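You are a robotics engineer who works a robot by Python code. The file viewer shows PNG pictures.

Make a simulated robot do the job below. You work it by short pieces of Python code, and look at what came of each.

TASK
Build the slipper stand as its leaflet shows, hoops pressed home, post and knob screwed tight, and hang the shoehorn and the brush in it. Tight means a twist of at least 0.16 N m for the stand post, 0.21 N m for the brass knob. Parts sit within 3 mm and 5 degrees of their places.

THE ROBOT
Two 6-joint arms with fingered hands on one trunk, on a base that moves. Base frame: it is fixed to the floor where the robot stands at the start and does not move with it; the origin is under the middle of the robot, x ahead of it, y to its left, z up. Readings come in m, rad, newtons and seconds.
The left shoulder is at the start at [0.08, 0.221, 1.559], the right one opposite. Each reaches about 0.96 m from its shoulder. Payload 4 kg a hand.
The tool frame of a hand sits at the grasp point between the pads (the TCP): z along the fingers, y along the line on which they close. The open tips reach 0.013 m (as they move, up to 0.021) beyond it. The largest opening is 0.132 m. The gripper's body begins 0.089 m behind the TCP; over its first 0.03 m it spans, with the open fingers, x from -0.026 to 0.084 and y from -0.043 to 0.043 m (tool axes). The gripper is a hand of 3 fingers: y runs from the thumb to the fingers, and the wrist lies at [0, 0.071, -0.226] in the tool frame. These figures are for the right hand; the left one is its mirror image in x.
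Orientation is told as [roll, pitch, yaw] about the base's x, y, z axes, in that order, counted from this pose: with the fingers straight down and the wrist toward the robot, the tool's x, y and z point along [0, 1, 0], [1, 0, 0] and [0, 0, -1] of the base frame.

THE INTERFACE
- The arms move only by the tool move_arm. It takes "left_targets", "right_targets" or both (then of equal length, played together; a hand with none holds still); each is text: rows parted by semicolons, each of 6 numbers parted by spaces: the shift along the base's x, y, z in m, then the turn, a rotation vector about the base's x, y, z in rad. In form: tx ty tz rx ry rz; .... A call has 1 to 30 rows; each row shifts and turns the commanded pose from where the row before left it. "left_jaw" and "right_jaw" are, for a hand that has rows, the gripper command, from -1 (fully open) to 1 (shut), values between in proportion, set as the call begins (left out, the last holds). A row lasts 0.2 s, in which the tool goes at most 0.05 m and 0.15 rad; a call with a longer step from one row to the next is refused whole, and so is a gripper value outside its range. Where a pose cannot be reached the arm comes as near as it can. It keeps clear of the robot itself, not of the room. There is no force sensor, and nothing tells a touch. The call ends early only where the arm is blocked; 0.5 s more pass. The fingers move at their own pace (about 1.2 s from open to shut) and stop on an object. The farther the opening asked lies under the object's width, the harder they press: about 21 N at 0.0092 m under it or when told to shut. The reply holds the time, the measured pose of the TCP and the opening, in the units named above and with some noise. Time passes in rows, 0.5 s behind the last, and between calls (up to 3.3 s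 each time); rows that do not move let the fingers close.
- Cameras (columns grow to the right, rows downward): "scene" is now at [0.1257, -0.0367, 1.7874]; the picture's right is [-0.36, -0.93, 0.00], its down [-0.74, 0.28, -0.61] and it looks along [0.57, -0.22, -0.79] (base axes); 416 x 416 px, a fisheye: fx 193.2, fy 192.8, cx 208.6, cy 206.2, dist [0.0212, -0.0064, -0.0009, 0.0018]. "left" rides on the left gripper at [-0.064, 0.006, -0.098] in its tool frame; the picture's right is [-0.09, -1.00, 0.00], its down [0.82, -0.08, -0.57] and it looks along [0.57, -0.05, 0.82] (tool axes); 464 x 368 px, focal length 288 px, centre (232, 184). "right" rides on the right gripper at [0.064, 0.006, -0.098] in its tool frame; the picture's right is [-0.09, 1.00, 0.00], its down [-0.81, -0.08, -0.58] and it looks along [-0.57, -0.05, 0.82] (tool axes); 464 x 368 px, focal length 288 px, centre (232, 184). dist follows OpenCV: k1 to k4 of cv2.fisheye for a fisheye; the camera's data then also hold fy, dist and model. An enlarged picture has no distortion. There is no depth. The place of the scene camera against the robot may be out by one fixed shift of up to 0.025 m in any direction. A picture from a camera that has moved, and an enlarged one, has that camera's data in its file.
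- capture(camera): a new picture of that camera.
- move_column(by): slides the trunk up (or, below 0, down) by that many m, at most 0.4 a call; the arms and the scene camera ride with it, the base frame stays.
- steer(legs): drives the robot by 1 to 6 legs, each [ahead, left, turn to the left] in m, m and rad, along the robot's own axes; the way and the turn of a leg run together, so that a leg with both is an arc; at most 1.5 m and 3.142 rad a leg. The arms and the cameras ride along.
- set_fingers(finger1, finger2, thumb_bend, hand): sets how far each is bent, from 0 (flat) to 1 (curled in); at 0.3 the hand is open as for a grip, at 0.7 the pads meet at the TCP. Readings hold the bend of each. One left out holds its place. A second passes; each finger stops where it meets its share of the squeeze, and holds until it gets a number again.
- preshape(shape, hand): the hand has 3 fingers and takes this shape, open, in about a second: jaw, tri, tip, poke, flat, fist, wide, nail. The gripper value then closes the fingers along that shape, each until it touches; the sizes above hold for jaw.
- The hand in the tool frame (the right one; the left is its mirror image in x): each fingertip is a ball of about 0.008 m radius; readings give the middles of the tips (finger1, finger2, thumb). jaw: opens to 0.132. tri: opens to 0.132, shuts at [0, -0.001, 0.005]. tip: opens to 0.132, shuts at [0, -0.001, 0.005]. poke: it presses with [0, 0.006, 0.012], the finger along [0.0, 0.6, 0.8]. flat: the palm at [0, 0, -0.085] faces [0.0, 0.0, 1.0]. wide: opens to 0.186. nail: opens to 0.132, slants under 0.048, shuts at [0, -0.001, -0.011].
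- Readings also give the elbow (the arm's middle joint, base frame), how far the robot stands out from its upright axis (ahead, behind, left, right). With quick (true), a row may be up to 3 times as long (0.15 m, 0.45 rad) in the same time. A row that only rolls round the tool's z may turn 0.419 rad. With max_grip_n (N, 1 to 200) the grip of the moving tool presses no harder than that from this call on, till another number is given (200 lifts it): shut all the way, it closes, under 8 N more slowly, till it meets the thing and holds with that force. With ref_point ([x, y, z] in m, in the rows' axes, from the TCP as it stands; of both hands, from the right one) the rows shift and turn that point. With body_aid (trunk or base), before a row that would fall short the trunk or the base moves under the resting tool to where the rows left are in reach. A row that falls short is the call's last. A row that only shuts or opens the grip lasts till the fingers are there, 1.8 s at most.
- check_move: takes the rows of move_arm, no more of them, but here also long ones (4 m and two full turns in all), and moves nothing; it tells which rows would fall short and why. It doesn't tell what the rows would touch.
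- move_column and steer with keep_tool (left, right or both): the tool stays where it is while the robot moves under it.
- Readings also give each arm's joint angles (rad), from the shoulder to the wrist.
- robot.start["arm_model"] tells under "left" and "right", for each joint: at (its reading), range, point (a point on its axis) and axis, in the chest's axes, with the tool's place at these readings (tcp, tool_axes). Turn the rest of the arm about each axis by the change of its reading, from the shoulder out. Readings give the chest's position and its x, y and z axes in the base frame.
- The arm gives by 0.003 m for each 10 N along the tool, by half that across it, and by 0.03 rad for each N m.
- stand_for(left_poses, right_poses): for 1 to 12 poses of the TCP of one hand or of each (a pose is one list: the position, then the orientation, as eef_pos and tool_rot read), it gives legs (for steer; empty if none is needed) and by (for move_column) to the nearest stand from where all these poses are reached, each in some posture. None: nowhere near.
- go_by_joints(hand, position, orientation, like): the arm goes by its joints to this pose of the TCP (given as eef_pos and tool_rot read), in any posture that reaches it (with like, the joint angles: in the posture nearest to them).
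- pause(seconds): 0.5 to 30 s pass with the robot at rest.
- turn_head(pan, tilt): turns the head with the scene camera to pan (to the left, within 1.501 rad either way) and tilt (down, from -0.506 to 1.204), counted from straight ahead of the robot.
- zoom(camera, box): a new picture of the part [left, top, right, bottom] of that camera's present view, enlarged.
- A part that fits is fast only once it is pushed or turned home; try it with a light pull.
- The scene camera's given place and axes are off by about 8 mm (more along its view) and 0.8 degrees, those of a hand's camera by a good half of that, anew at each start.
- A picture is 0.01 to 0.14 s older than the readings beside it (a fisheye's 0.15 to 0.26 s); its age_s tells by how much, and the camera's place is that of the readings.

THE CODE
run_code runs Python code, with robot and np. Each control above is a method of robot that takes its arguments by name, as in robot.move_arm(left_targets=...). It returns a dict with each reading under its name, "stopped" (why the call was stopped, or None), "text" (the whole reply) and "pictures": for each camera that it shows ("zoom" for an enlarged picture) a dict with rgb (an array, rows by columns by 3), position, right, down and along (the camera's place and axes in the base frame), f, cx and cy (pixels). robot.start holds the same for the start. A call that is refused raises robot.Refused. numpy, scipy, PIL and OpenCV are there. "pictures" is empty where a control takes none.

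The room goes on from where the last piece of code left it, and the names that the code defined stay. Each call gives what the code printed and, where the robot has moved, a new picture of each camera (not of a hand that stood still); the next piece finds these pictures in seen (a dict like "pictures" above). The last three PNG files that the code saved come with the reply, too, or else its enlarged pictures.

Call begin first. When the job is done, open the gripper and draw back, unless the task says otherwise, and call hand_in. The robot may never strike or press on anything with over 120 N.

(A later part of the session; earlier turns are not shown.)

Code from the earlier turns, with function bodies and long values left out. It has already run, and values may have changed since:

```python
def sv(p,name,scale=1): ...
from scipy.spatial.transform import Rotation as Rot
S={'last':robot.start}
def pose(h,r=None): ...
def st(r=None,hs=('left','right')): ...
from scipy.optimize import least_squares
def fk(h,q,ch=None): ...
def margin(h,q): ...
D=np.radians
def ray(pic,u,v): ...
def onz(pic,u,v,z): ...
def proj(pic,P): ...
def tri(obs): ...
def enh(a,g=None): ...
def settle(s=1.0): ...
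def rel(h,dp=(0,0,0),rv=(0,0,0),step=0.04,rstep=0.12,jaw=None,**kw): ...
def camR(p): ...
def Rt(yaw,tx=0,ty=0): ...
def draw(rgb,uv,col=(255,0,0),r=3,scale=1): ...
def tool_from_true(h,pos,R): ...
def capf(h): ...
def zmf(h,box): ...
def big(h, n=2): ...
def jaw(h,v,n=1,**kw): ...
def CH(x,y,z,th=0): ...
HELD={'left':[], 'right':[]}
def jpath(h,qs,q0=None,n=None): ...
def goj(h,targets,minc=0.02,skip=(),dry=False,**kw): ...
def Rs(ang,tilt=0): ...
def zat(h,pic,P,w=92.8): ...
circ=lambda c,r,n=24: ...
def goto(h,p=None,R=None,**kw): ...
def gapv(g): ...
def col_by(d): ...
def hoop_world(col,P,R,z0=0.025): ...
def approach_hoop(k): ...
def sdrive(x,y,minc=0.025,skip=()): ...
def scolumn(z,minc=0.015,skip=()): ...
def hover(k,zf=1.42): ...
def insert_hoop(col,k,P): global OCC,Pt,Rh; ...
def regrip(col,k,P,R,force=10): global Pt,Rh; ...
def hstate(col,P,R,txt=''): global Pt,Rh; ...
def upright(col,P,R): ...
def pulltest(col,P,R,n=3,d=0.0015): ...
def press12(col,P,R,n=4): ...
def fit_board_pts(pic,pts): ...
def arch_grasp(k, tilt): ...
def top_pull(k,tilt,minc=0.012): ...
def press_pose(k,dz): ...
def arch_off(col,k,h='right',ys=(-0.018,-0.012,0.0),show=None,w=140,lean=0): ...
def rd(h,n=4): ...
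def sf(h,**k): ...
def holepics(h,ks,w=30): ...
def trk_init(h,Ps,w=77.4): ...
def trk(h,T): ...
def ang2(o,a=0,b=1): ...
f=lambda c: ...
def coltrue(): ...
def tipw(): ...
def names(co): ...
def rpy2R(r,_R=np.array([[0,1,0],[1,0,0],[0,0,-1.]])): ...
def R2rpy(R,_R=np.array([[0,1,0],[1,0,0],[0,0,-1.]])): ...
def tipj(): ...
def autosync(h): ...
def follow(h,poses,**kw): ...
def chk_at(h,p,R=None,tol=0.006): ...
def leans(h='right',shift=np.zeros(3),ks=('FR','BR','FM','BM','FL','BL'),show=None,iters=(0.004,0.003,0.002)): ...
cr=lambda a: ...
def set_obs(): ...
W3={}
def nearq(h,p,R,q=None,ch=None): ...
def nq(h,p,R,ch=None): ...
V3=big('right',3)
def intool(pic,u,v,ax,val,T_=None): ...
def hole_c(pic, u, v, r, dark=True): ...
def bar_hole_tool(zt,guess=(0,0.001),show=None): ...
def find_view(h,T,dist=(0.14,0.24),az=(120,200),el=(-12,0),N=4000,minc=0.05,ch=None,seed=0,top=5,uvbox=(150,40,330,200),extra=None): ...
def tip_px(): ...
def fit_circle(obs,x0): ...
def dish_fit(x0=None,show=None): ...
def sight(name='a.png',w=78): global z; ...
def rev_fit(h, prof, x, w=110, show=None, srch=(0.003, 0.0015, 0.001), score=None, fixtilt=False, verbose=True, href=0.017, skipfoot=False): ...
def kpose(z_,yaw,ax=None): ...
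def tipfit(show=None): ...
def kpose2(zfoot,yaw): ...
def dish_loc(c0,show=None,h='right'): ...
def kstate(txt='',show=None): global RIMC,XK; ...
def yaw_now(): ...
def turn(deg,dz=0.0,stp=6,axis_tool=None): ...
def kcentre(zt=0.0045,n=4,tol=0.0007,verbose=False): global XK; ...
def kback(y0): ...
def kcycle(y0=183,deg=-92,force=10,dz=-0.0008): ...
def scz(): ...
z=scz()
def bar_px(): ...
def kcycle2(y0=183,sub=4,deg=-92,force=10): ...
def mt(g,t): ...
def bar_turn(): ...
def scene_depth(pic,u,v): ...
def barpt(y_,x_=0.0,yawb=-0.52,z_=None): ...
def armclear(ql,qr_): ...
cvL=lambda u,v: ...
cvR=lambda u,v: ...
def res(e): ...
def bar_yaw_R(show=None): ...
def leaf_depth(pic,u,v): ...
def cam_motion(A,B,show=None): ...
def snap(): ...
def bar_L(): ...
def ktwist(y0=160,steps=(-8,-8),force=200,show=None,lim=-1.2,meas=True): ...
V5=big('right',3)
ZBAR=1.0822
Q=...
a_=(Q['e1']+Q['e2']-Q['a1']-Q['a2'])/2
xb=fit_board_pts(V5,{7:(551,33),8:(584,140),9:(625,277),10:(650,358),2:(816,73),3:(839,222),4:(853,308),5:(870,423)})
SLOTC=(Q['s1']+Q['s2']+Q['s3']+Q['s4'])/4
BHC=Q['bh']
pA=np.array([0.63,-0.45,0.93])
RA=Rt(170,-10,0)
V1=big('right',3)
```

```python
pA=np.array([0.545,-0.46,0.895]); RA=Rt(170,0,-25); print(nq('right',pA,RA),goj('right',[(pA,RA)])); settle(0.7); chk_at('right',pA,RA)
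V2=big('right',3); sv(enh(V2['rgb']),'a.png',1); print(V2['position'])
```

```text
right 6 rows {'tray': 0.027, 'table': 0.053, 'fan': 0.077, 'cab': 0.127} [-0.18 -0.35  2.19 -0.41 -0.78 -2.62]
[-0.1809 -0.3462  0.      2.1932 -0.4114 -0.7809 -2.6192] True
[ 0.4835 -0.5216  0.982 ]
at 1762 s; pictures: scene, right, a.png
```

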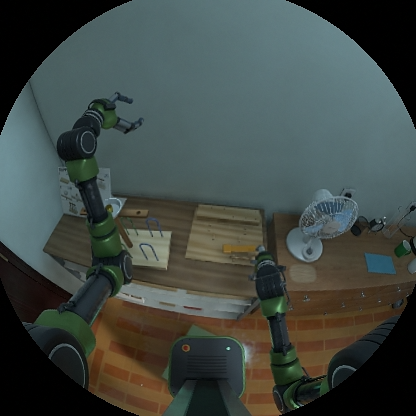

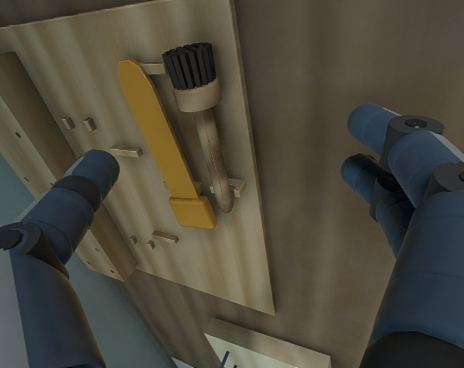

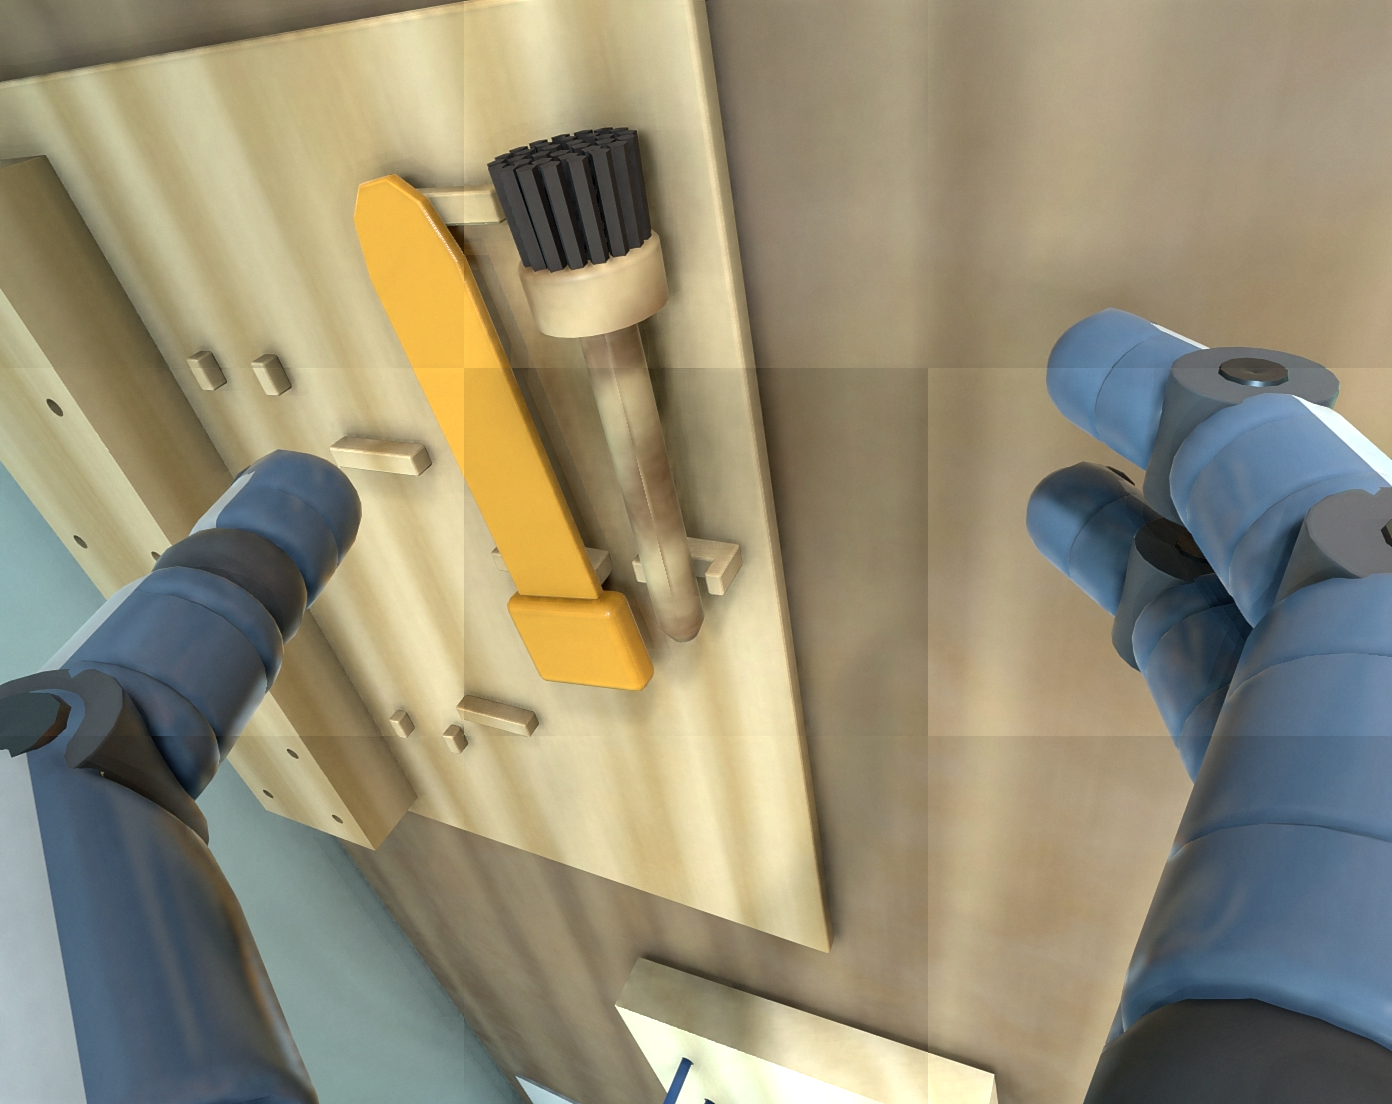

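```python
HE=[(V1,(787,270)),(V1,(818,560)),(V1,(843,258)),(V1,(872,560)),(V2,(581,340)),(V2,(650,590)),(V2,(639,326)),(V2,(697,590))]
def axis_of(x):
    a=np.array([x[0],-0.46,x[1]]); d=np.array([x[2],1,x[3]]); return a,d/np.linalg.norm(d)
def rdist(pic,uv,a,d):
    o,r=ray(pic,*uv); n=np.cross(r,d); n/=np.linalg.norm(n); A_=np.array([d,-r]).T; t=np.linalg.lstsq(A_,o-a,rcond=None)[0]; return abs((o-a)@n),t[0]
s=least_squares(lambda x:[(rdist(p_,uv,*axis_of(x))[0]-x[4])*1000 for p_,uv in HE],[0.598,0.824,0.108,0,0.007]); a,d=axis_of(s.x); print(np.round(s.x,4),np.round(s.fun,2),np.degrees(np.arctan(s.x[2:4])))
for nm,L in {'headtop':[(V1,(739,205)),(V1,(876,180)),(V2,(519,268)),(V2,(659,235))],'headbot':[(V1,(746,264)),(V1,(879,241)),(V2,(540,322)),(V2,(668,296))],'bristle':[(V1,(724,104)),(V1,(866,76)),(V2,(487,167)),(V2,(637,130))],'tip':[(V1,(852,622)),(V2,(682,634))]}.items():
    print(nm,[np.round(np.array(rdist(p_,uv,a,d))*1000,1).tolist() for p_,uv in L])
BRA,BRD_=a,d
for k,(a_1,a_2) in {'tipL':((520,172),(361,184)),'tipR':((558,159),(391,175)),'shL':((641,636),(521,596)),'shR':((746,612),(596,598)),'hTL':((667,741),(545,679)),'hTR':((794,714),(637,687)),'wL':((513,277),(369,272)),'wR':((633,242),(460,268)),'restR':((676,166),(497,187))}.items():
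    P,e=tri([(V1,*a_1),(V2,*a_2)]); W3[k]=P; print(k,np.round(P,4),e)
```

```text
[ 0.5986  0.8239  0.0958 -0.0032  0.0068] [-0.15  0.48 -0.13  0.47  0.04 -0.38  0.01 -0.34] [ 5.4722 -0.1833]
headtop [[16.0, -15.1], [15.6, -15.5], [15.7, -16.5], [15.4, -16.6]]
headbot [[16.2, -1.8], [15.3, -2.3], [14.7, -3.9], [14.7, -3.0]]
bristle [[16.3, -36.4], [15.0, -36.6], [16.1, -37.3], [15.1, -37.8]]
tip [[0.2, 99.7], [0.7, 97.9]]
tipL [ 0.6625 -0.4971  0.8157] [0.0005, 0.0005]
tipR [ 0.6529 -0.4975  0.8146] [0.0004, 0.0004]
shL [ 0.6687 -0.369   0.8211] [0.0, 0.0]
shR [ 0.637 -0.371  0.822] [0.0009, 0.0009]
hTL [ 0.6702 -0.335   0.8263] [0.0005, 0.0005]
hTR [ 0.6308 -0.3375  0.8269] [0.0015, 0.0015]
wL [ 0.6724 -0.4755  0.8167] [0.0013, 0.0013]
wR [ 0.6402 -0.4748  0.8182] [0.0001, 0.0001]
restR [ 0.6261 -0.4892  0.8107] [0.0008, 0.0008]
at 1762 s; pictures: none, as the robot has not moved
```

```python
for b_ in ((0.0,-0.1),(0.0,0.0),(-0.05,0.0),(-0.05,0.1),(0.0,0.1)):
    for cz in (1.35,1.45):
        out=[]
        for az in (0,20,40,60,80):
            q=nq('right',BHC+[0,0,0.018],Rs(az,0),CH(*b_,cz)); out.append(None if q is None else (az,round(margin('right',q),2),np.round(q[[4,5,6]],1).tolist()))
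        print(b_,cz,out)
RB=Rt(180-5.5); GB=BRA+BRD_*(-0.0165); print(GB,nq('right',GB+[0,0,0.005],RB))
jaw('right',gapv(0.043),max_grip_n=8); pA=GB+[0,0,0.045]; print(goj('right',[(pA+[0,0,0.03],RB),(pA,RB)],minc=0.01)); settle(0.7); chk_at('right',pA,RB)
V3=big('right',3); sv(enh(V3['rgb']),'a.png',1)
```

```text
(0.0, -0.1) 1.35 [(0, np.float64(0.66), [0.2, -0.5, 1.4]), (20, np.float64(0.66), [1.0, -0.8, 0.7]), (40, np.float64(0.79), [1.4, -1.2, 0.5]), (60, np.float64(0.41), [1.6, -1.6, 0.3]), (80, np.float64(0.04), [1.7, -2.0, 0.2])]
(0.0, -0.1) 1.45 [(0, np.float64(0.9), [0.5, -0.2, 1.1]), (20, np.float64(0.89), [1.3, -0.7, 0.3]), (40, np.float64(0.85), [1.5, -1.2, 0.2]), (60, np.float64(0.41), [1.6, -1.6, 0.1]), (80, np.float64(0.04), [1.5, -2.0, -0.1])]
(0.0, 0.0) 1.35 [(0, np.float64(0.52), [0.6, -0.6, 1.0]), (20, np.float64(0.57), [1.2, -1.0, 0.6]), (40, np.float64(0.61), [1.5, -1.4, 0.4]), (60, np.float64(0.23), [1.7, -1.8, 0.4]), None]
(0.0, 0.0) 1.45 [(0, np.float64(0.75), [1.1, -0.4, 0.6]), (20, np.float64(0.8), [1.4, -0.9, 0.2]), (40, np.float64(0.62), [1.5, -1.4, 0.2]), (60, np.float64(0.21), [1.6, -1.8, 0.1]), None]
(-0.05, 0.0) 1.35 [(0, np.float64(0.66), [0.7, -0.6, 1.0]), (20, np.float64(0.72), [1.2, -1.0, 0.5]), (40, np.float64(0.61), [1.5, -1.4, 0.4]), (60, np.float64(0.23), [1.6, -1.8, 0.3]), None]
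(-0.05, 0.0) 1.45 [(0, np.float64(0.89), [1.1, -0.4, 0.5]), (20, np.float64(0.95), [1.4, -0.9, 0.2]), (40, np.float64(0.62), [1.6, -1.4, 0.1]), (60, np.float64(0.22), [1.6, -1.8, -0.0]), None]
(-0.05, 0.1) 1.35 [(0, np.float64(0.59), [1.0, -0.7, 0.7]), (20, np.float64(0.71), [1.4, -1.2, 0.5]), (40, np.float64(0.42), [1.6, -1.6, 0.4]), (60, np.float64(0.05), [1.7, -2.0, 0.3]), None]
(-0.05, 0.1) 1.45 [(0, np.float64(0.83), [1.3, -0.6, 0.3]), (20, np.float64(0.87), [1.5, -1.1, 0.2]), (40, np.float64(0.42), [1.6, -1.6, 0.1]), (60, np.float64(0.04), [1.6, -2.0, -0.0]), None]
(0.0, 0.1) 1.35 [(0, np.float64(0.45), [1.0, -0.7, 0.8]), (20, np.float64(0.56), [1.4, -1.2, 0.5]), (40, np.float64(0.4), [1.6, -1.6, 0.4]), (60, np.float64(0.05), [1.7, -2.0, 0.4]), None]
(0.0, 0.1) 1.45 [(0, np.float64(0.69), [1.3, -0.6, 0.3]), (20, np.float64(0.79), [1.5, -1.2, 0.2]), (40, np.float64(0.4), [1.6, -1.6, 0.1]), (60, np.float64(0.02), [1.6, -2.0, 0.1]), None]
[ 0.597  -0.4764  0.8239] [-0.0604  0.0171  0.      1.806  -0.1184 -1.1354 -2.9605]
right 7 rows {'tray': 0.005, 'table': 0.042, 'fan': 0.049, 'cab': 0.112} [-0.06  0.04  1.9  -0.11 -1.25 -2.97]
NOT MOVED
False
Traceback (most recent call last):
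  File "code248", line 8, in <module>
    jaw('right',gapv(0.043),max_grip_n=8); pA=GB+[0,0,0.045]; print(goj('right',[(pA+[0,0,0.03],RB),(pA,RB)],minc=0.01)); settle(0.7); chk_at('right',pA,RB)
                                                                                                                                       ~~~~~~^^^^^^^^^^^^^^^
  File "code169", line 9, in chk_at
    if e>tol or a>0.03 or np.linalg.norm(pj-pm)>0.008: raise RuntimeError('%s not at target: %s vs %s, angle %.3f'%(h,pm,np.round(p,4),a))
                                                       ^^^^^^^^^^^^^^^^^^^^^^^^^^^^^^^^^^^^^^^^^^^^^^^^^^^^^^^^^^^^^^^^^^^^^^^^^^^^^^^^^^^
RuntimeError: right not at target: [ 0.544  -0.4625  0.895 ] vs [ 0.597  -0.4764  0.8689], angle 0.447
at 1765 s; pictures: scene, right
```

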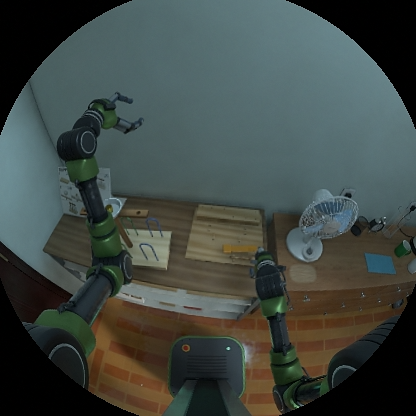

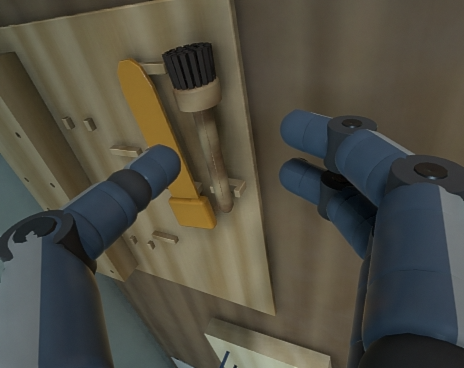

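```python
pA=GB+[0,0,0.047]; print(goj('right',[(pA+[0,0,0.03],RB),(pA,RB)],minc=0.003)); settle(0.7); chk_at('right',pA,RB)
V3=big('right',3)
def brush_circles(a,d):
    e1=np.cross(d,[0,0,1.]); e1=e1/np.linalg.norm(e1) if np.linalg.norm(e1)>0.3 else np.cross(d,[1.,0,0])/np.linalg.norm(np.cross(d,[1.,0,0])); e2=np.cross(d,e1); ts=np.linspace(0,2*np.pi,30,endpoint=False)
    return np.vstack([a+d*s_+r_*(np.cos(ts)[:,None]*e1+np.sin(ts)[:,None]*e2) for s_,r_ in ((-0.0023,0.0155),(-0.0158,0.0155),(-0.037,0.0157),(0.03,0.0069),(0.06,0.0069),(0.09,0.0069),(0.0995,0.004))])
sv(draw(enh(V3['rgb']),proj(V3,brush_circles(BRA,BRD_)),r=1.5),'a.png',1)
```

```text
right 7 rows {'tray': 0.007, 'table': 0.044, 'fan': 0.049, 'cab': 0.113} [-0.06  0.04  1.9  -0.11 -1.26 -2.98]
True
at 1768 s; pictures: scene, right, a.png
```

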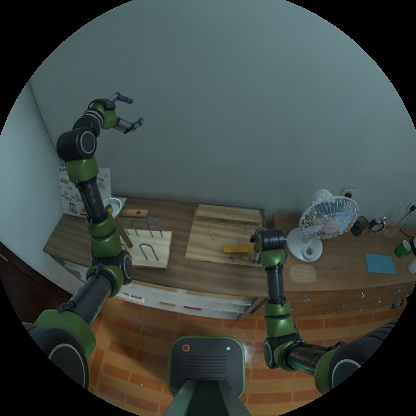

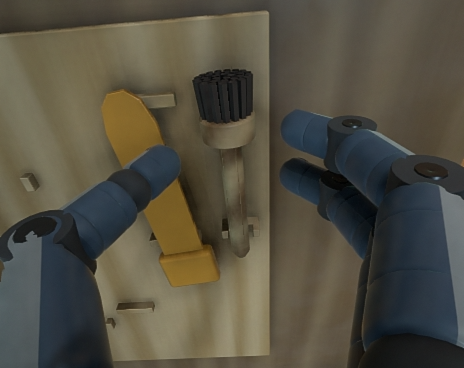

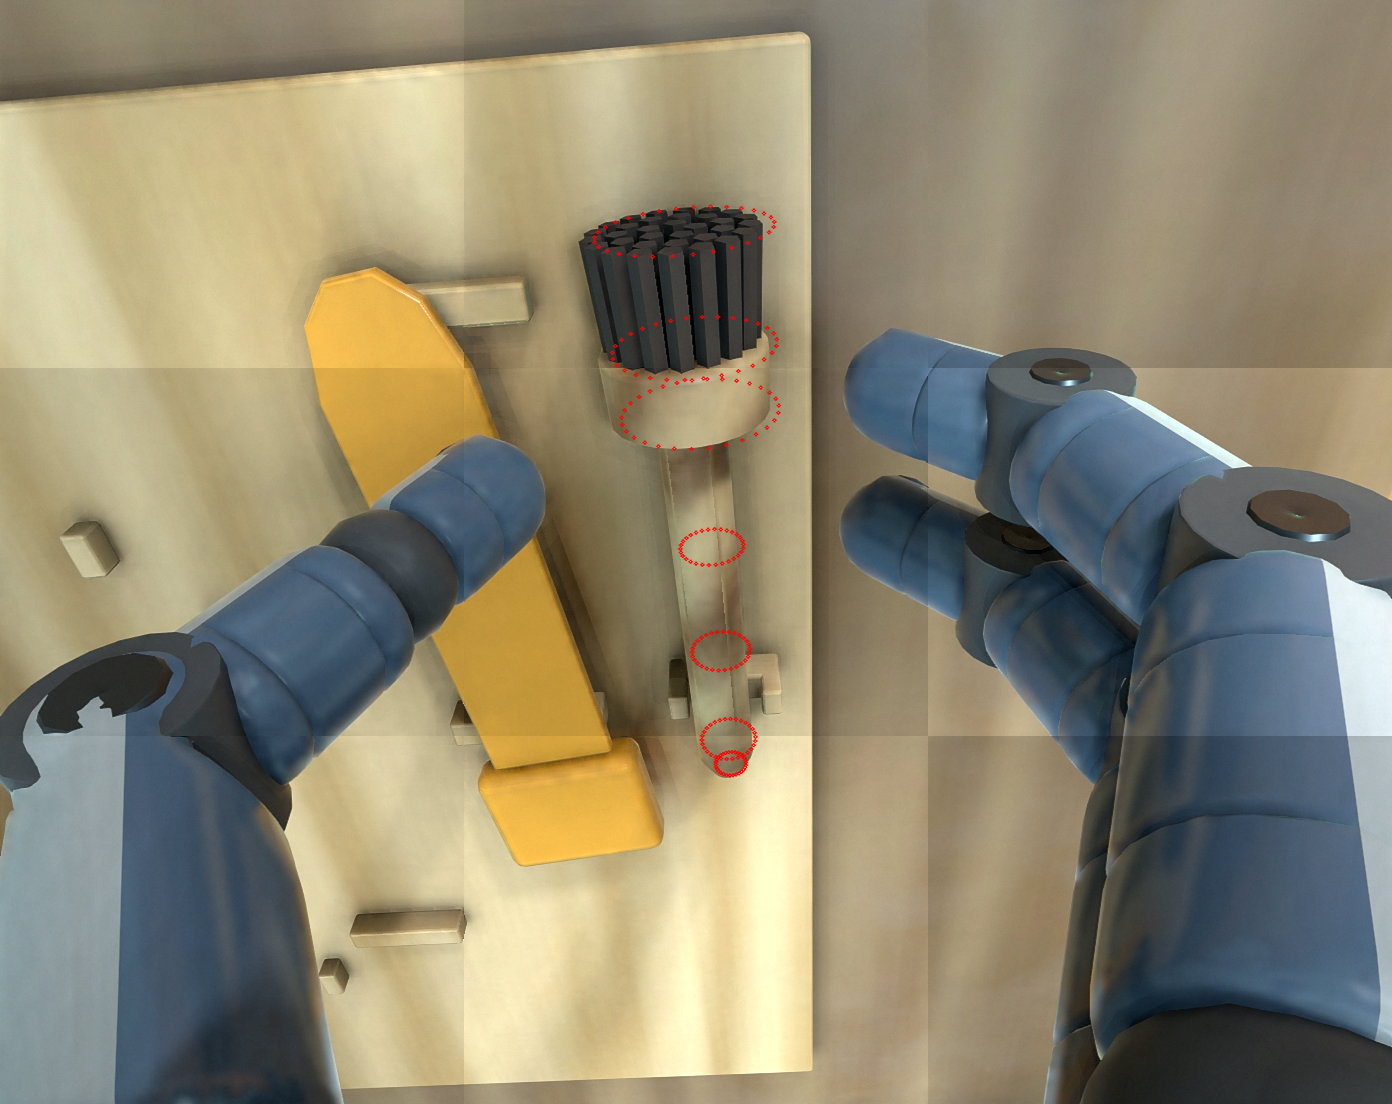

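```python
T_=tool_from_true('right',V3['position'],camR(V3)); ht=T_[1].T@(onz(V3,684,347,0.824)-T_[0]); tp=T_[1].T@(onz(V3,725,763,0.824)-T_[0]); print(np.round(ht,4),np.round(tp,4),np.degrees(np.arctan2(tp[1]-ht[1],ht[0]-tp[0])))
rel('right',T_[1]@np.array([ht[0]+0.0005,ht[1]-0.0005,0])); settle(0.7); p0=pose('right')[0]; print(p0)
col_by(-0.028); col_by(-(pose('right')[0][2]-0.829)); st(); print(S['last']['right_fingertips'])
sv(enh(zmf('right',[130,40,400,254])['rgb']),'a.png',1.5)
jaw('right',1.0,max_grip_n=6); settle(0.5); print(S['last']['right_finger_gap'],S['last']['right_fingertips'])
sv(enh(zmf('right',[110,80,410,318])['rgb']),'b.png',1.5)
```

```text
[ 0.0025 -0.      0.0504] [-0.112   0.      0.0502] 0.01928118310731112
[ 0.5981 -0.4767  0.8724]
left [0.7792, -0.0295, 1.3628] [0.988, 0.9, -2.469] gap 0.06 q [0.192, 0.7, 0.0, 2.11, 0.288, -1.005, -2.672]
right [0.5982, -0.4776, 0.8302] [0.003, 0.0, 3.052] gap 0.0426 q [-0.059, 0.035, 0.0, 1.918, -0.112, -1.264, -2.983]
t 1771.7 stopped None base [0.0633, -0.2754, 0.004] chest [0.0641, -0.2773, 1.3365]
[[0.0118, 0.0301, 0.0049], [-0.0112, 0.0286, 0.007], [0.0001, -0.0313, 0.0034]]
0.0259 [[0.0128, 0.0209, 0.0054], [-0.0112, 0.0212, 0.0056], [-0.0003, -0.0232, 0.0043]]
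at 1773 s; pictures: scene, right, left, a.png, b.png
```

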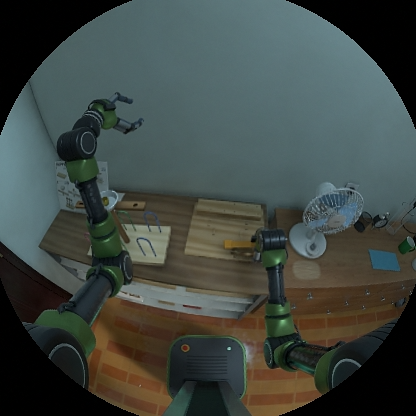

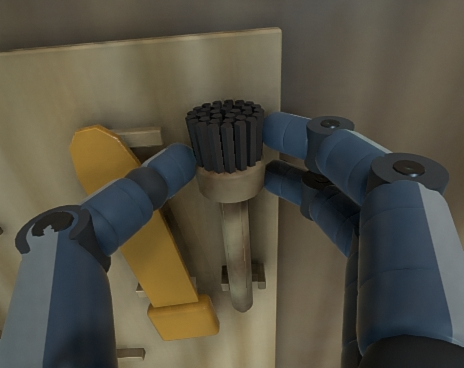

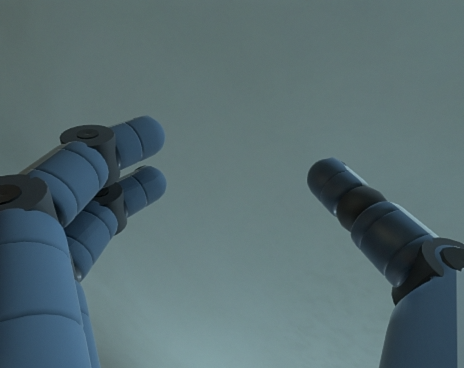

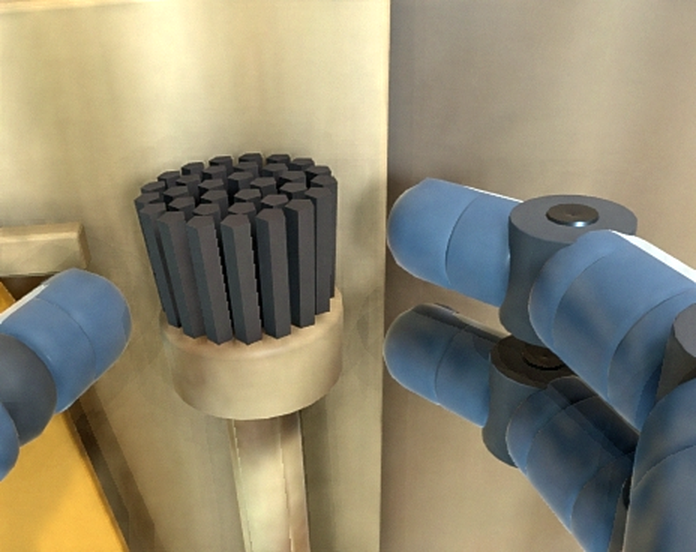

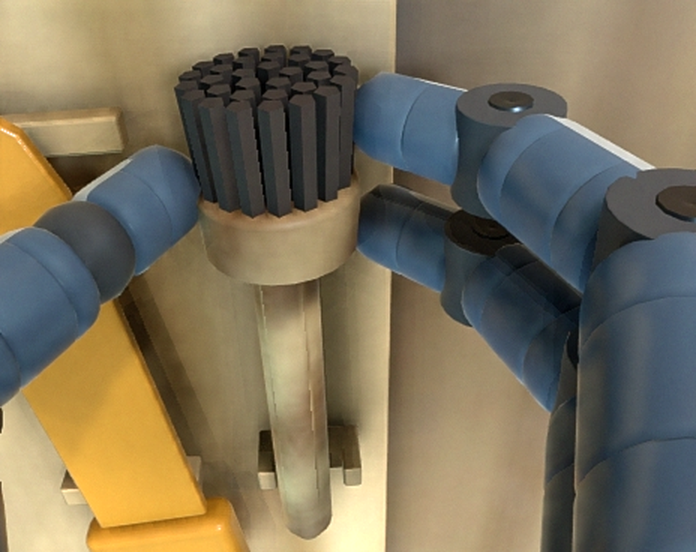

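```python
jaw('right',1.0,max_grip_n=10); settle(0.5); ims=[enh(zmf('right',[160,90,320,330])['rgb'])]
col_by(0.008); ims.append(enh(zmf('right',[160,90,320,330])['rgb'])); print(S['last']['right_finger_gap'])
col_by(0.05); settle(2); ims.append(enh(zmf('right',[160,90,320,330])['rgb'])); print(S['last']['right_finger_gap'],S['last']['right_fingertips'])
sv(np.hstack(ims),'a.png',1)
```

```text
0.0267
0.0268 [[0.0128, 0.0209, 0.0054], [-0.0112, 0.0212, 0.0056], [-0.0004, -0.0227, 0.004]]
at 1780 s; pictures: scene, right, left, a.png
```

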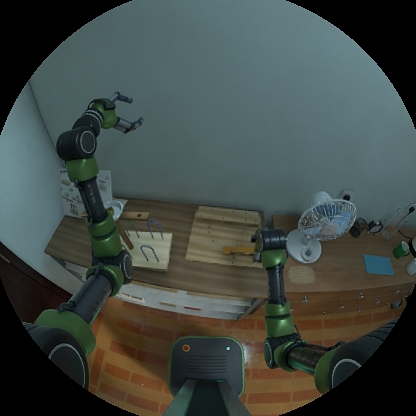

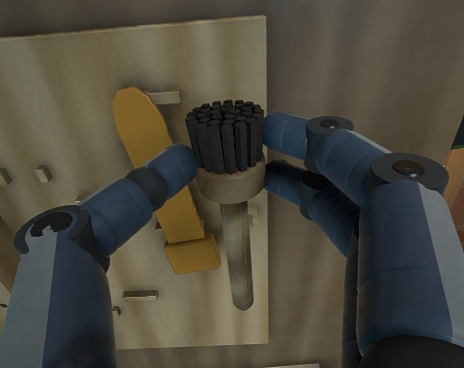

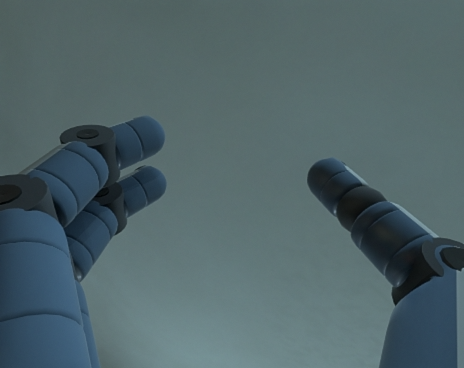

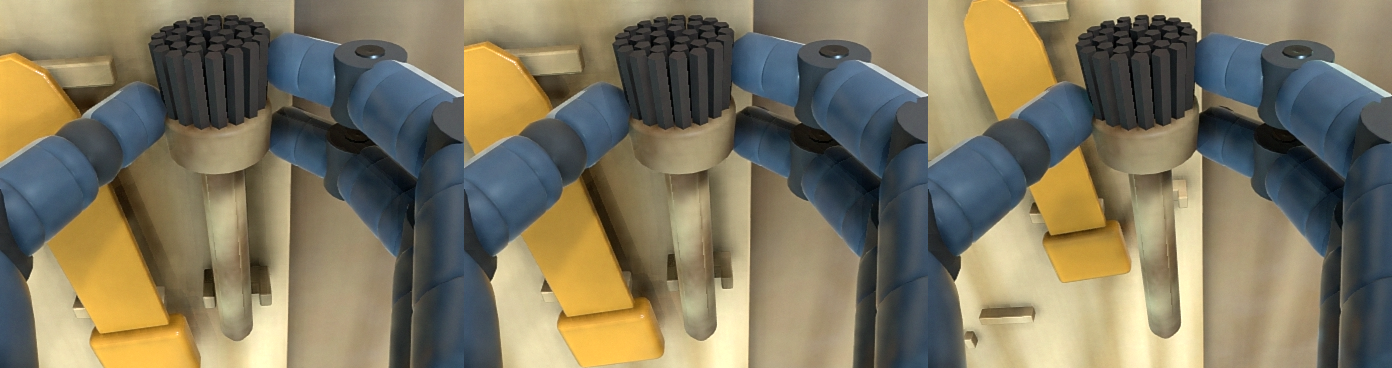

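```python
HELD['right']=[((0.008,0,0.005),0.02)]+[((x_,0,0.005),0.008) for x_ in np.linspace(-0.025,-0.112,8)]
print(scolumn(1.582)); st()
q1=nq('right',[0.60,-0.40,1.16],Rt(170)); RU=Rs(30,0); q2=nq('right',[0.66,-0.33,1.26],RU); print(q1,q2)
Q=jpath('right',[q1,q2]); F_=[fk('right',q) for q in Q]; print(np.round([np.r_[f_[0],-f_[1][:,0]] for f_ in F_[::5]],2))
goj('right',[q1,q2],dry=True)
```

```text
sim {'r:tray': 0.042, 'r:fan': 0.043, 'r:table': 0.079, 'l:dish': 0.121}
True
left [0.7796, -0.029, 1.6092] [0.987, 0.899, -2.466] gap 0.06 q [0.192, 0.705, 0.0, 2.112, 0.288, -1.012, -2.67]
right [0.5988, -0.4769, 1.076] [0.001, -0.001, 3.051] gap 0.0268 q [-0.059, 0.037, 0.0, 1.923, -0.112, -1.269, -2.983]
t 1782.9 stopped None base [0.0633, -0.2754, 0.004] chest [0.0662, -0.2777, 1.5814]
[-0.261   0.168   0.      2.0208 -0.2814 -1.5424 -2.7796] [ 0.0342 -0.0586  0.      1.8998  1.4815 -1.2551  0.2851]
[[ 0.6  -0.48  1.08  0.09  1.   -0.  ]
 [ 0.6  -0.39  1.16  0.21  0.97  0.08]
 [ 0.6  -0.33  1.15  0.43  0.79  0.43]
 [ 0.6  -0.28  1.18  0.65  0.44  0.61]
 [ 0.6  -0.25  1.21  0.83  0.02  0.55]
 [ 0.62 -0.25  1.25  0.91 -0.34  0.25]
 [ 0.64 -0.26  1.27  0.83 -0.52 -0.2 ]
 [ 0.65 -0.29  1.28  0.6  -0.47 -0.65]
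 [ 0.66 -0.32  1.27  0.24 -0.21 -0.95]]
right 44 rows {'fan': 0.068, 'wall': 0.203, 'bar': 0.206, 'arm': 0.229} [ 0.03 -0.06  1.9   1.48 -1.26  0.29]
at 1783 s; pictures: scene, right, left
```

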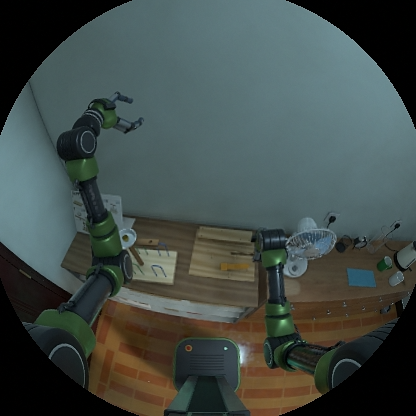

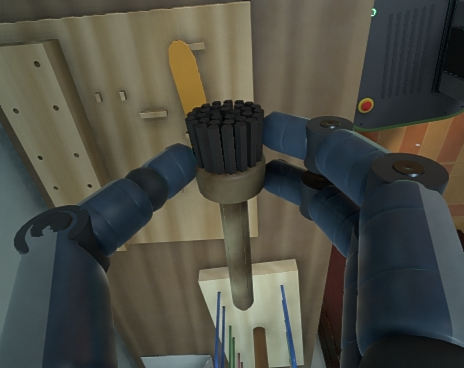

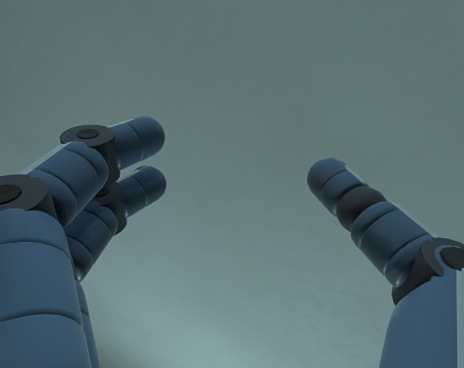

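```python
print(goj('right',[q1,q2])); settle(0.7); chk_at('right',np.array([0.66,-0.33,1.26]),RU,0.012); print(S['last']['right_finger_gap'])
print(sdrive(0.03,0.0)); st()
V4=big('right',3); sv(enh(V4['rgb']),'a.png',1)
```

```text
right 44 rows {'fan': 0.068, 'wall': 0.203, 'bar': 0.206, 'arm': 0.229} [ 0.03 -0.06  1.9   1.48 -1.26  0.29]
True
0.0261
sim {'r:bar': 0.06, 'r:fan': 0.085, 'r:dish': 0.106, 'r:knob': 0.139}
True
left [0.7413, 0.2442, 1.6089] [0.99, 0.899, -2.46] gap 0.06 q [0.192, 0.707, 0.0, 2.11, 0.288, -1.012, -2.67]
right [0.6226, -0.0562, 1.2575] [1.569, 0.004, -1.043] gap 0.0261 q [0.031, -0.066, 0.0, 1.913, 1.478, -1.251, 0.293]
t 1796.6 stopped None base [0.0234, -0.0092, 0.025] chest [0.0278, -0.0077, 1.5807]
at 1797 s; pictures: scene, right, left, a.png
```

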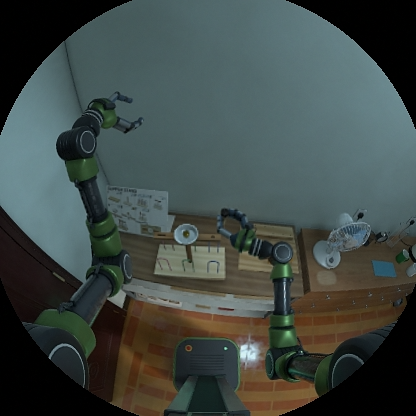

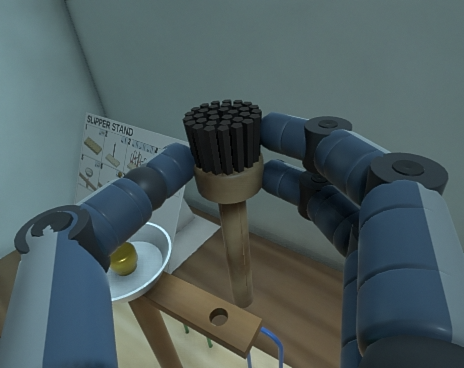

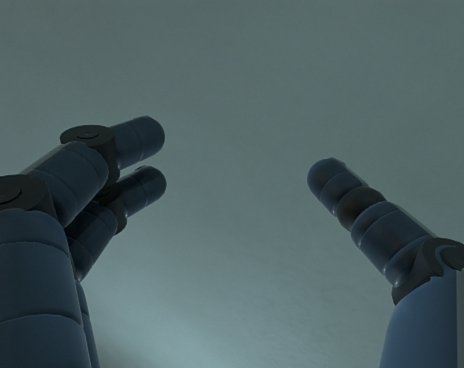

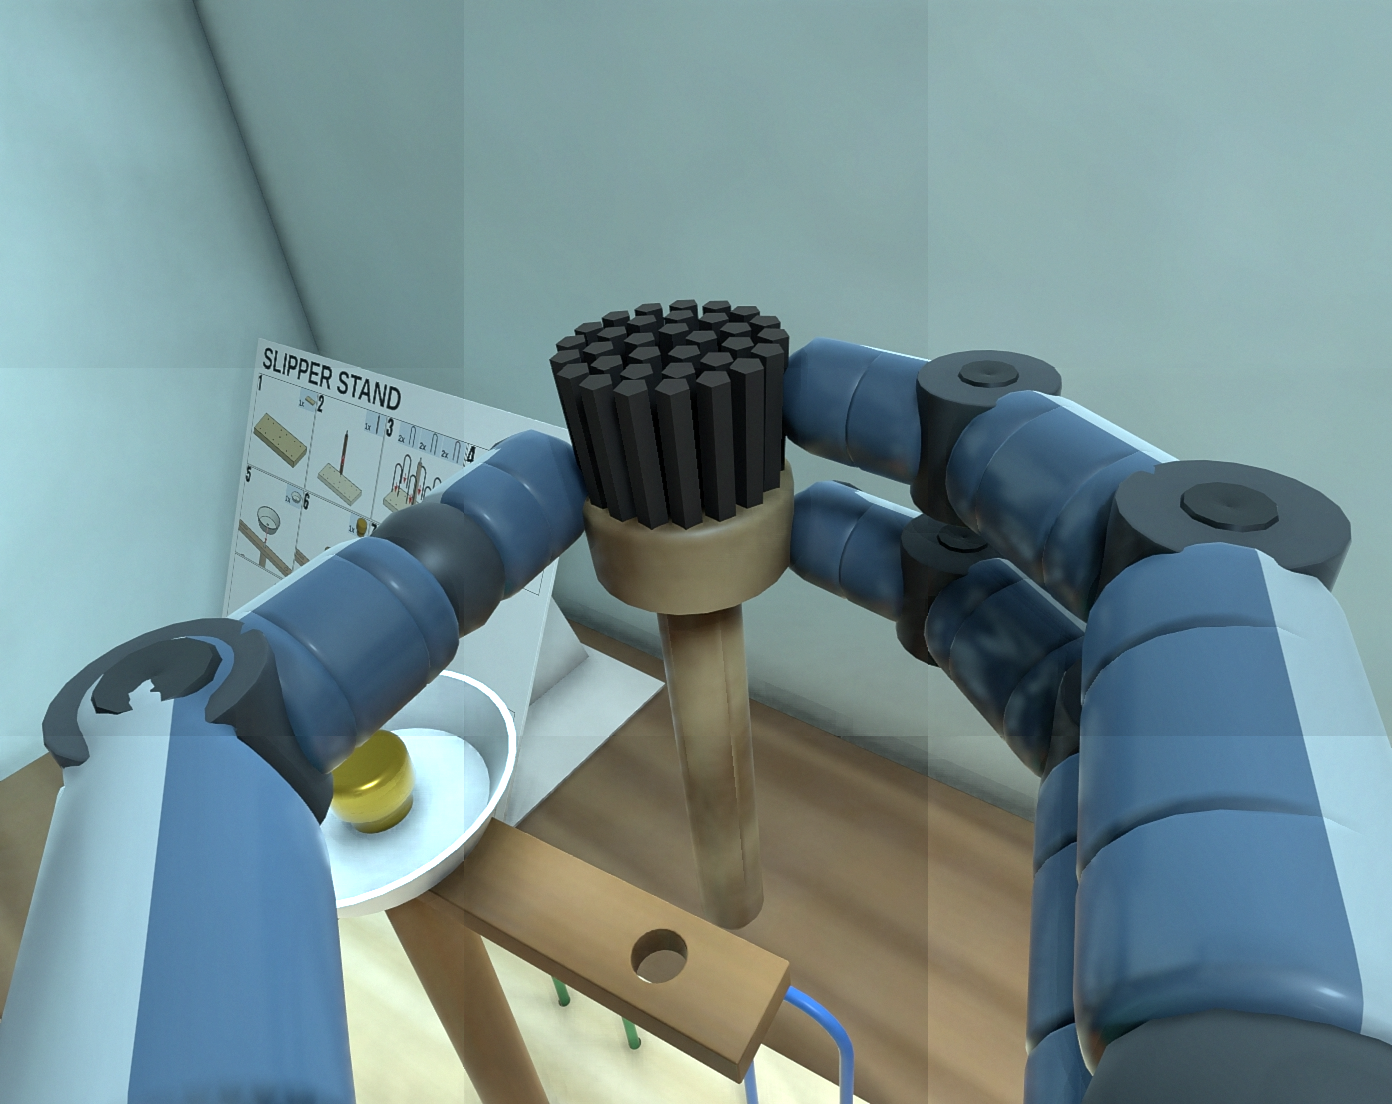

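```python
def brush_fit(pic,edges,rim,sides,tip):
    T_=tool_from_true('right',pic['position'],camR(pic)); ts=np.linspace(0,2*np.pi,720,endpoint=False)
    def frame(x): return T_[0]+T_[1]@x[:3],T_[1]@Rot.from_rotvec([0,x[3],x[4]]).as_matrix()
    def ring(x,s_,r_):
        c,R_=frame(x); return proj(pic,c+np.c_[np.full(720,-s_),r_*np.cos(ts),r_*np.sin(ts)]@R_.T)
    def res(x):
        c,R_=frame(x); d=-R_[:,0]; out=[(rdist(pic,uv,c,d)[0]-0.0069)/0.0002 for uv in edges]
        out+=[(rdist(pic,uv,c,d)[0]-0.0155)/0.0002 for uv in sides]
        C=ring(x,0,0.0155); out+=[np.linalg.norm(C-uv,axis=1).min()/1.5 for uv in rim]
        C=ring(x,0.1018,0.004); out+=[(C[:,1].max()-tip[1])/1.5]
        return np.array(out)
    s=least_squares(res,[-0.014,0,0.006,0,0],x_scale=1e-3,jac='3-point'); x=s.x; print('head underside',np.round(x[:3]*1000,1),'tilts',np.round(np.degrees(x[3:]),2),np.round(s.fun,1))
    return x,np.vstack([ring(x,s_,r_)[::24] for s_,r_ in ((0,0.0155),(-0.0135,0.0155),(-0.0347,0.0157),(0.05,0.0069),(0.095,0.0069),(0.1018,0.004))])
XB,uv=brush_fit(V4,[(660,640),(697,880),(744,640),(762,880)],[(620,596),(660,610),(700,613),(745,603),(778,584)],[(590,535),(793,520)],(733,928))
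sv(draw(enh(V4['rgb']),uv,r=1.2)[270:1000,480:880],'a.png',1.5)
BH=onz(V4,659.5,955.5,ZBAR); print(BH,BHC,np.linalg.norm(onz(V4,631,957,ZBAR)-onz(V4,688,953,ZBAR)))
```

```text
head underside [-13.1   0.6   6. ] tilts [1.81 0.12] [ 2.1  0.1 -0.7  0.9 -0.4 -0.6  1.3  1.2  0.2  0.9  1.6  0.2]
[ 0.6425 -0.017   1.0822] [ 0.6393 -0.0135  1.0822] 0.016922124954989695
at 1797 s; pictures: a.png
```

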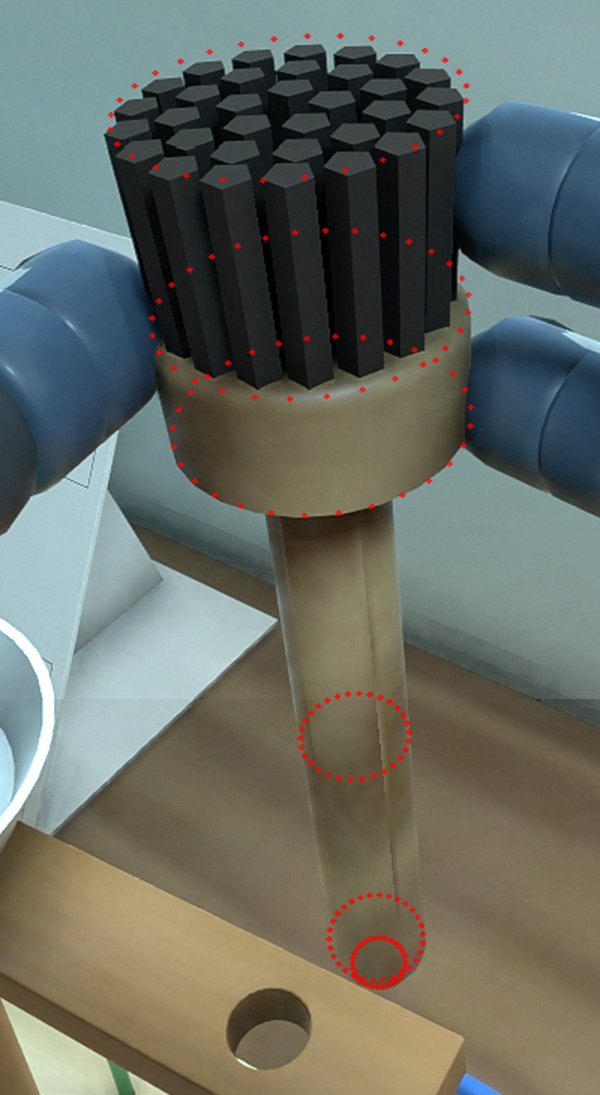

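```python
RBH=Rot.from_rotvec([0,D(1.6),D(0.1)]).as_matrix(); BTIP=XB[:3]+RBH@np.array([-0.1018,0,0]); RU=Rs(30,0)@RBH.T
pA=np.array([BH[0],BH[1],ZBAR+0.06])-RU@BTIP; print(pA,nq('right',pA,RU)); goto('right',pA,RU,step=0.012); settle(0.7); chk_at('right',pA,RU)
col_by(-0.040); st()
def bview(name='a.png'):
    global z
    p=capf('right'); T_=tool_from_true('right',p['position'],camR(p)); tip=T_[0]+T_[1]@BTIP; z=zat('right',p,(tip+BH)/2,90)
    sv(draw(draw(enh(z['rgb']),proj(z,circ(BH,0.0085,24)),r=1),proj(z,np.r_[circ(tip,0.004,16),circ(tip+[0,0,0.0068],0.0069,24)]),(0,255,255),1),name,2); print('tip',np.round(tip,4),'hole px',proj(z,BH)*2)
bview()
```

```text
[ 0.6373 -0.0192  1.2573] [-0.0695 -0.0153  0.      1.8661  1.4202 -1.1582  0.3339]
left [0.7423, 0.2449, 1.5691] [0.988, 0.898, -2.46] gap 0.06 q [0.192, 0.707, 0.0, 2.108, 0.288, -1.011, -2.67]
right [0.6367, -0.0197, 1.2184] [1.545, -0.003, -1.042] gap 0.0267 q [-0.07, -0.024, 0.0, 1.883, 1.419, -1.162, 0.335]
t 1800.1 stopped None base [0.0234, -0.0092, 0.025] chest [0.0278, -0.0064, 1.5408]
tip [ 0.6416 -0.0174  1.1041] hole px [480.642  435.3251]
at 1800 s; pictures: scene, right, left, a.png
```

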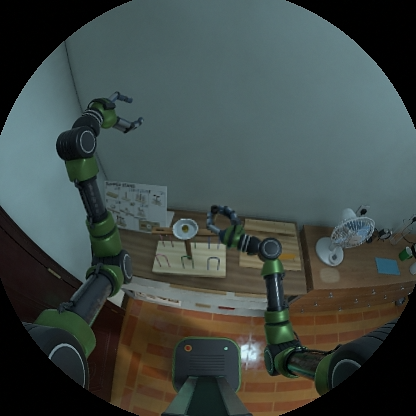

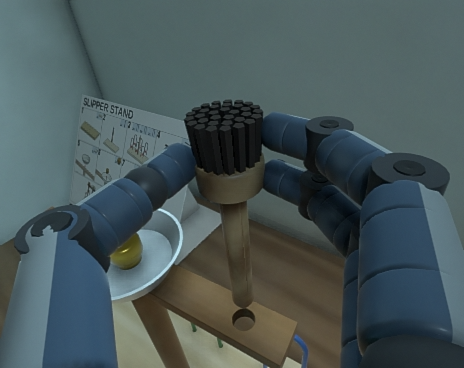

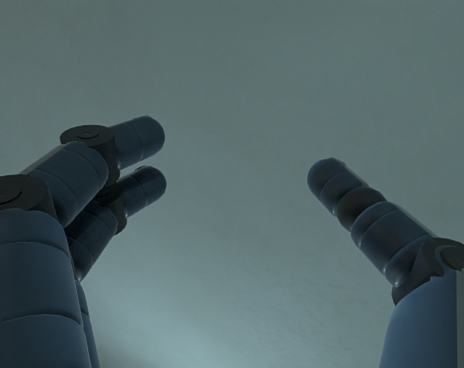

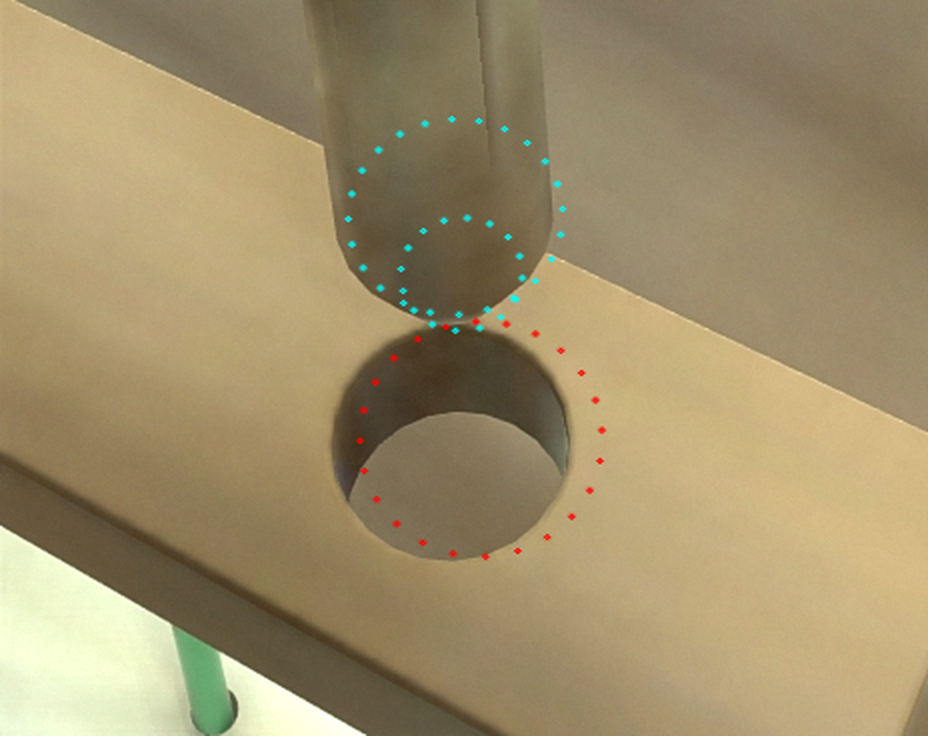

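```python
BH=onz(z,451/2,442/2,ZBAR); T_=tool_from_true('right',z['position'],camR(z)); tip=T_[0]+T_[1]@BTIP; uv=proj(z,tip)+[-5,-3]; tip2=onz(z,*uv,tip[2]); BTIP=T_[1].T@(tip2-T_[0]); d_=BH-tip2; print(np.round(d_*1000,1))
rel('right',[d_[0],d_[1],0]); settle(0.8); p0=pose('right')[0]; tot=0; ims=[]
def crop(): return enh(zmf('right',[175,90,305,350])['rgb'])[:,140:324]
for d in (0.014,0.008,0.006,0.01,0.02):
    col_by(-d); tot+=d; e=pose('right')[0]-p0; print('col',round(-tot*1000,1),'tcp',np.round(e*1000,1),S['last']['right_finger_gap']); ims.append(crop())
    if e[2]+tot>0.0025: break
sv(np.hstack(ims),'a.png',1.5)
```

```text
[  0.1   1.2 -21.6]
col -14.0 tcp [ -0.5   1.5 -13.6] 0.0267
col -22.0 tcp [ -1.2   1.5 -21.1] 0.0264
col -28.0 tcp [ -1.9   2.5 -27.1] 0.0264
col -38.0 tcp [ -0.4   2.1 -36.5] 0.0264
col -58.0 tcp [  0.6   2.8 -57.1] 0.0264
at 1809 s; pictures: scene, right, left, a.png
```

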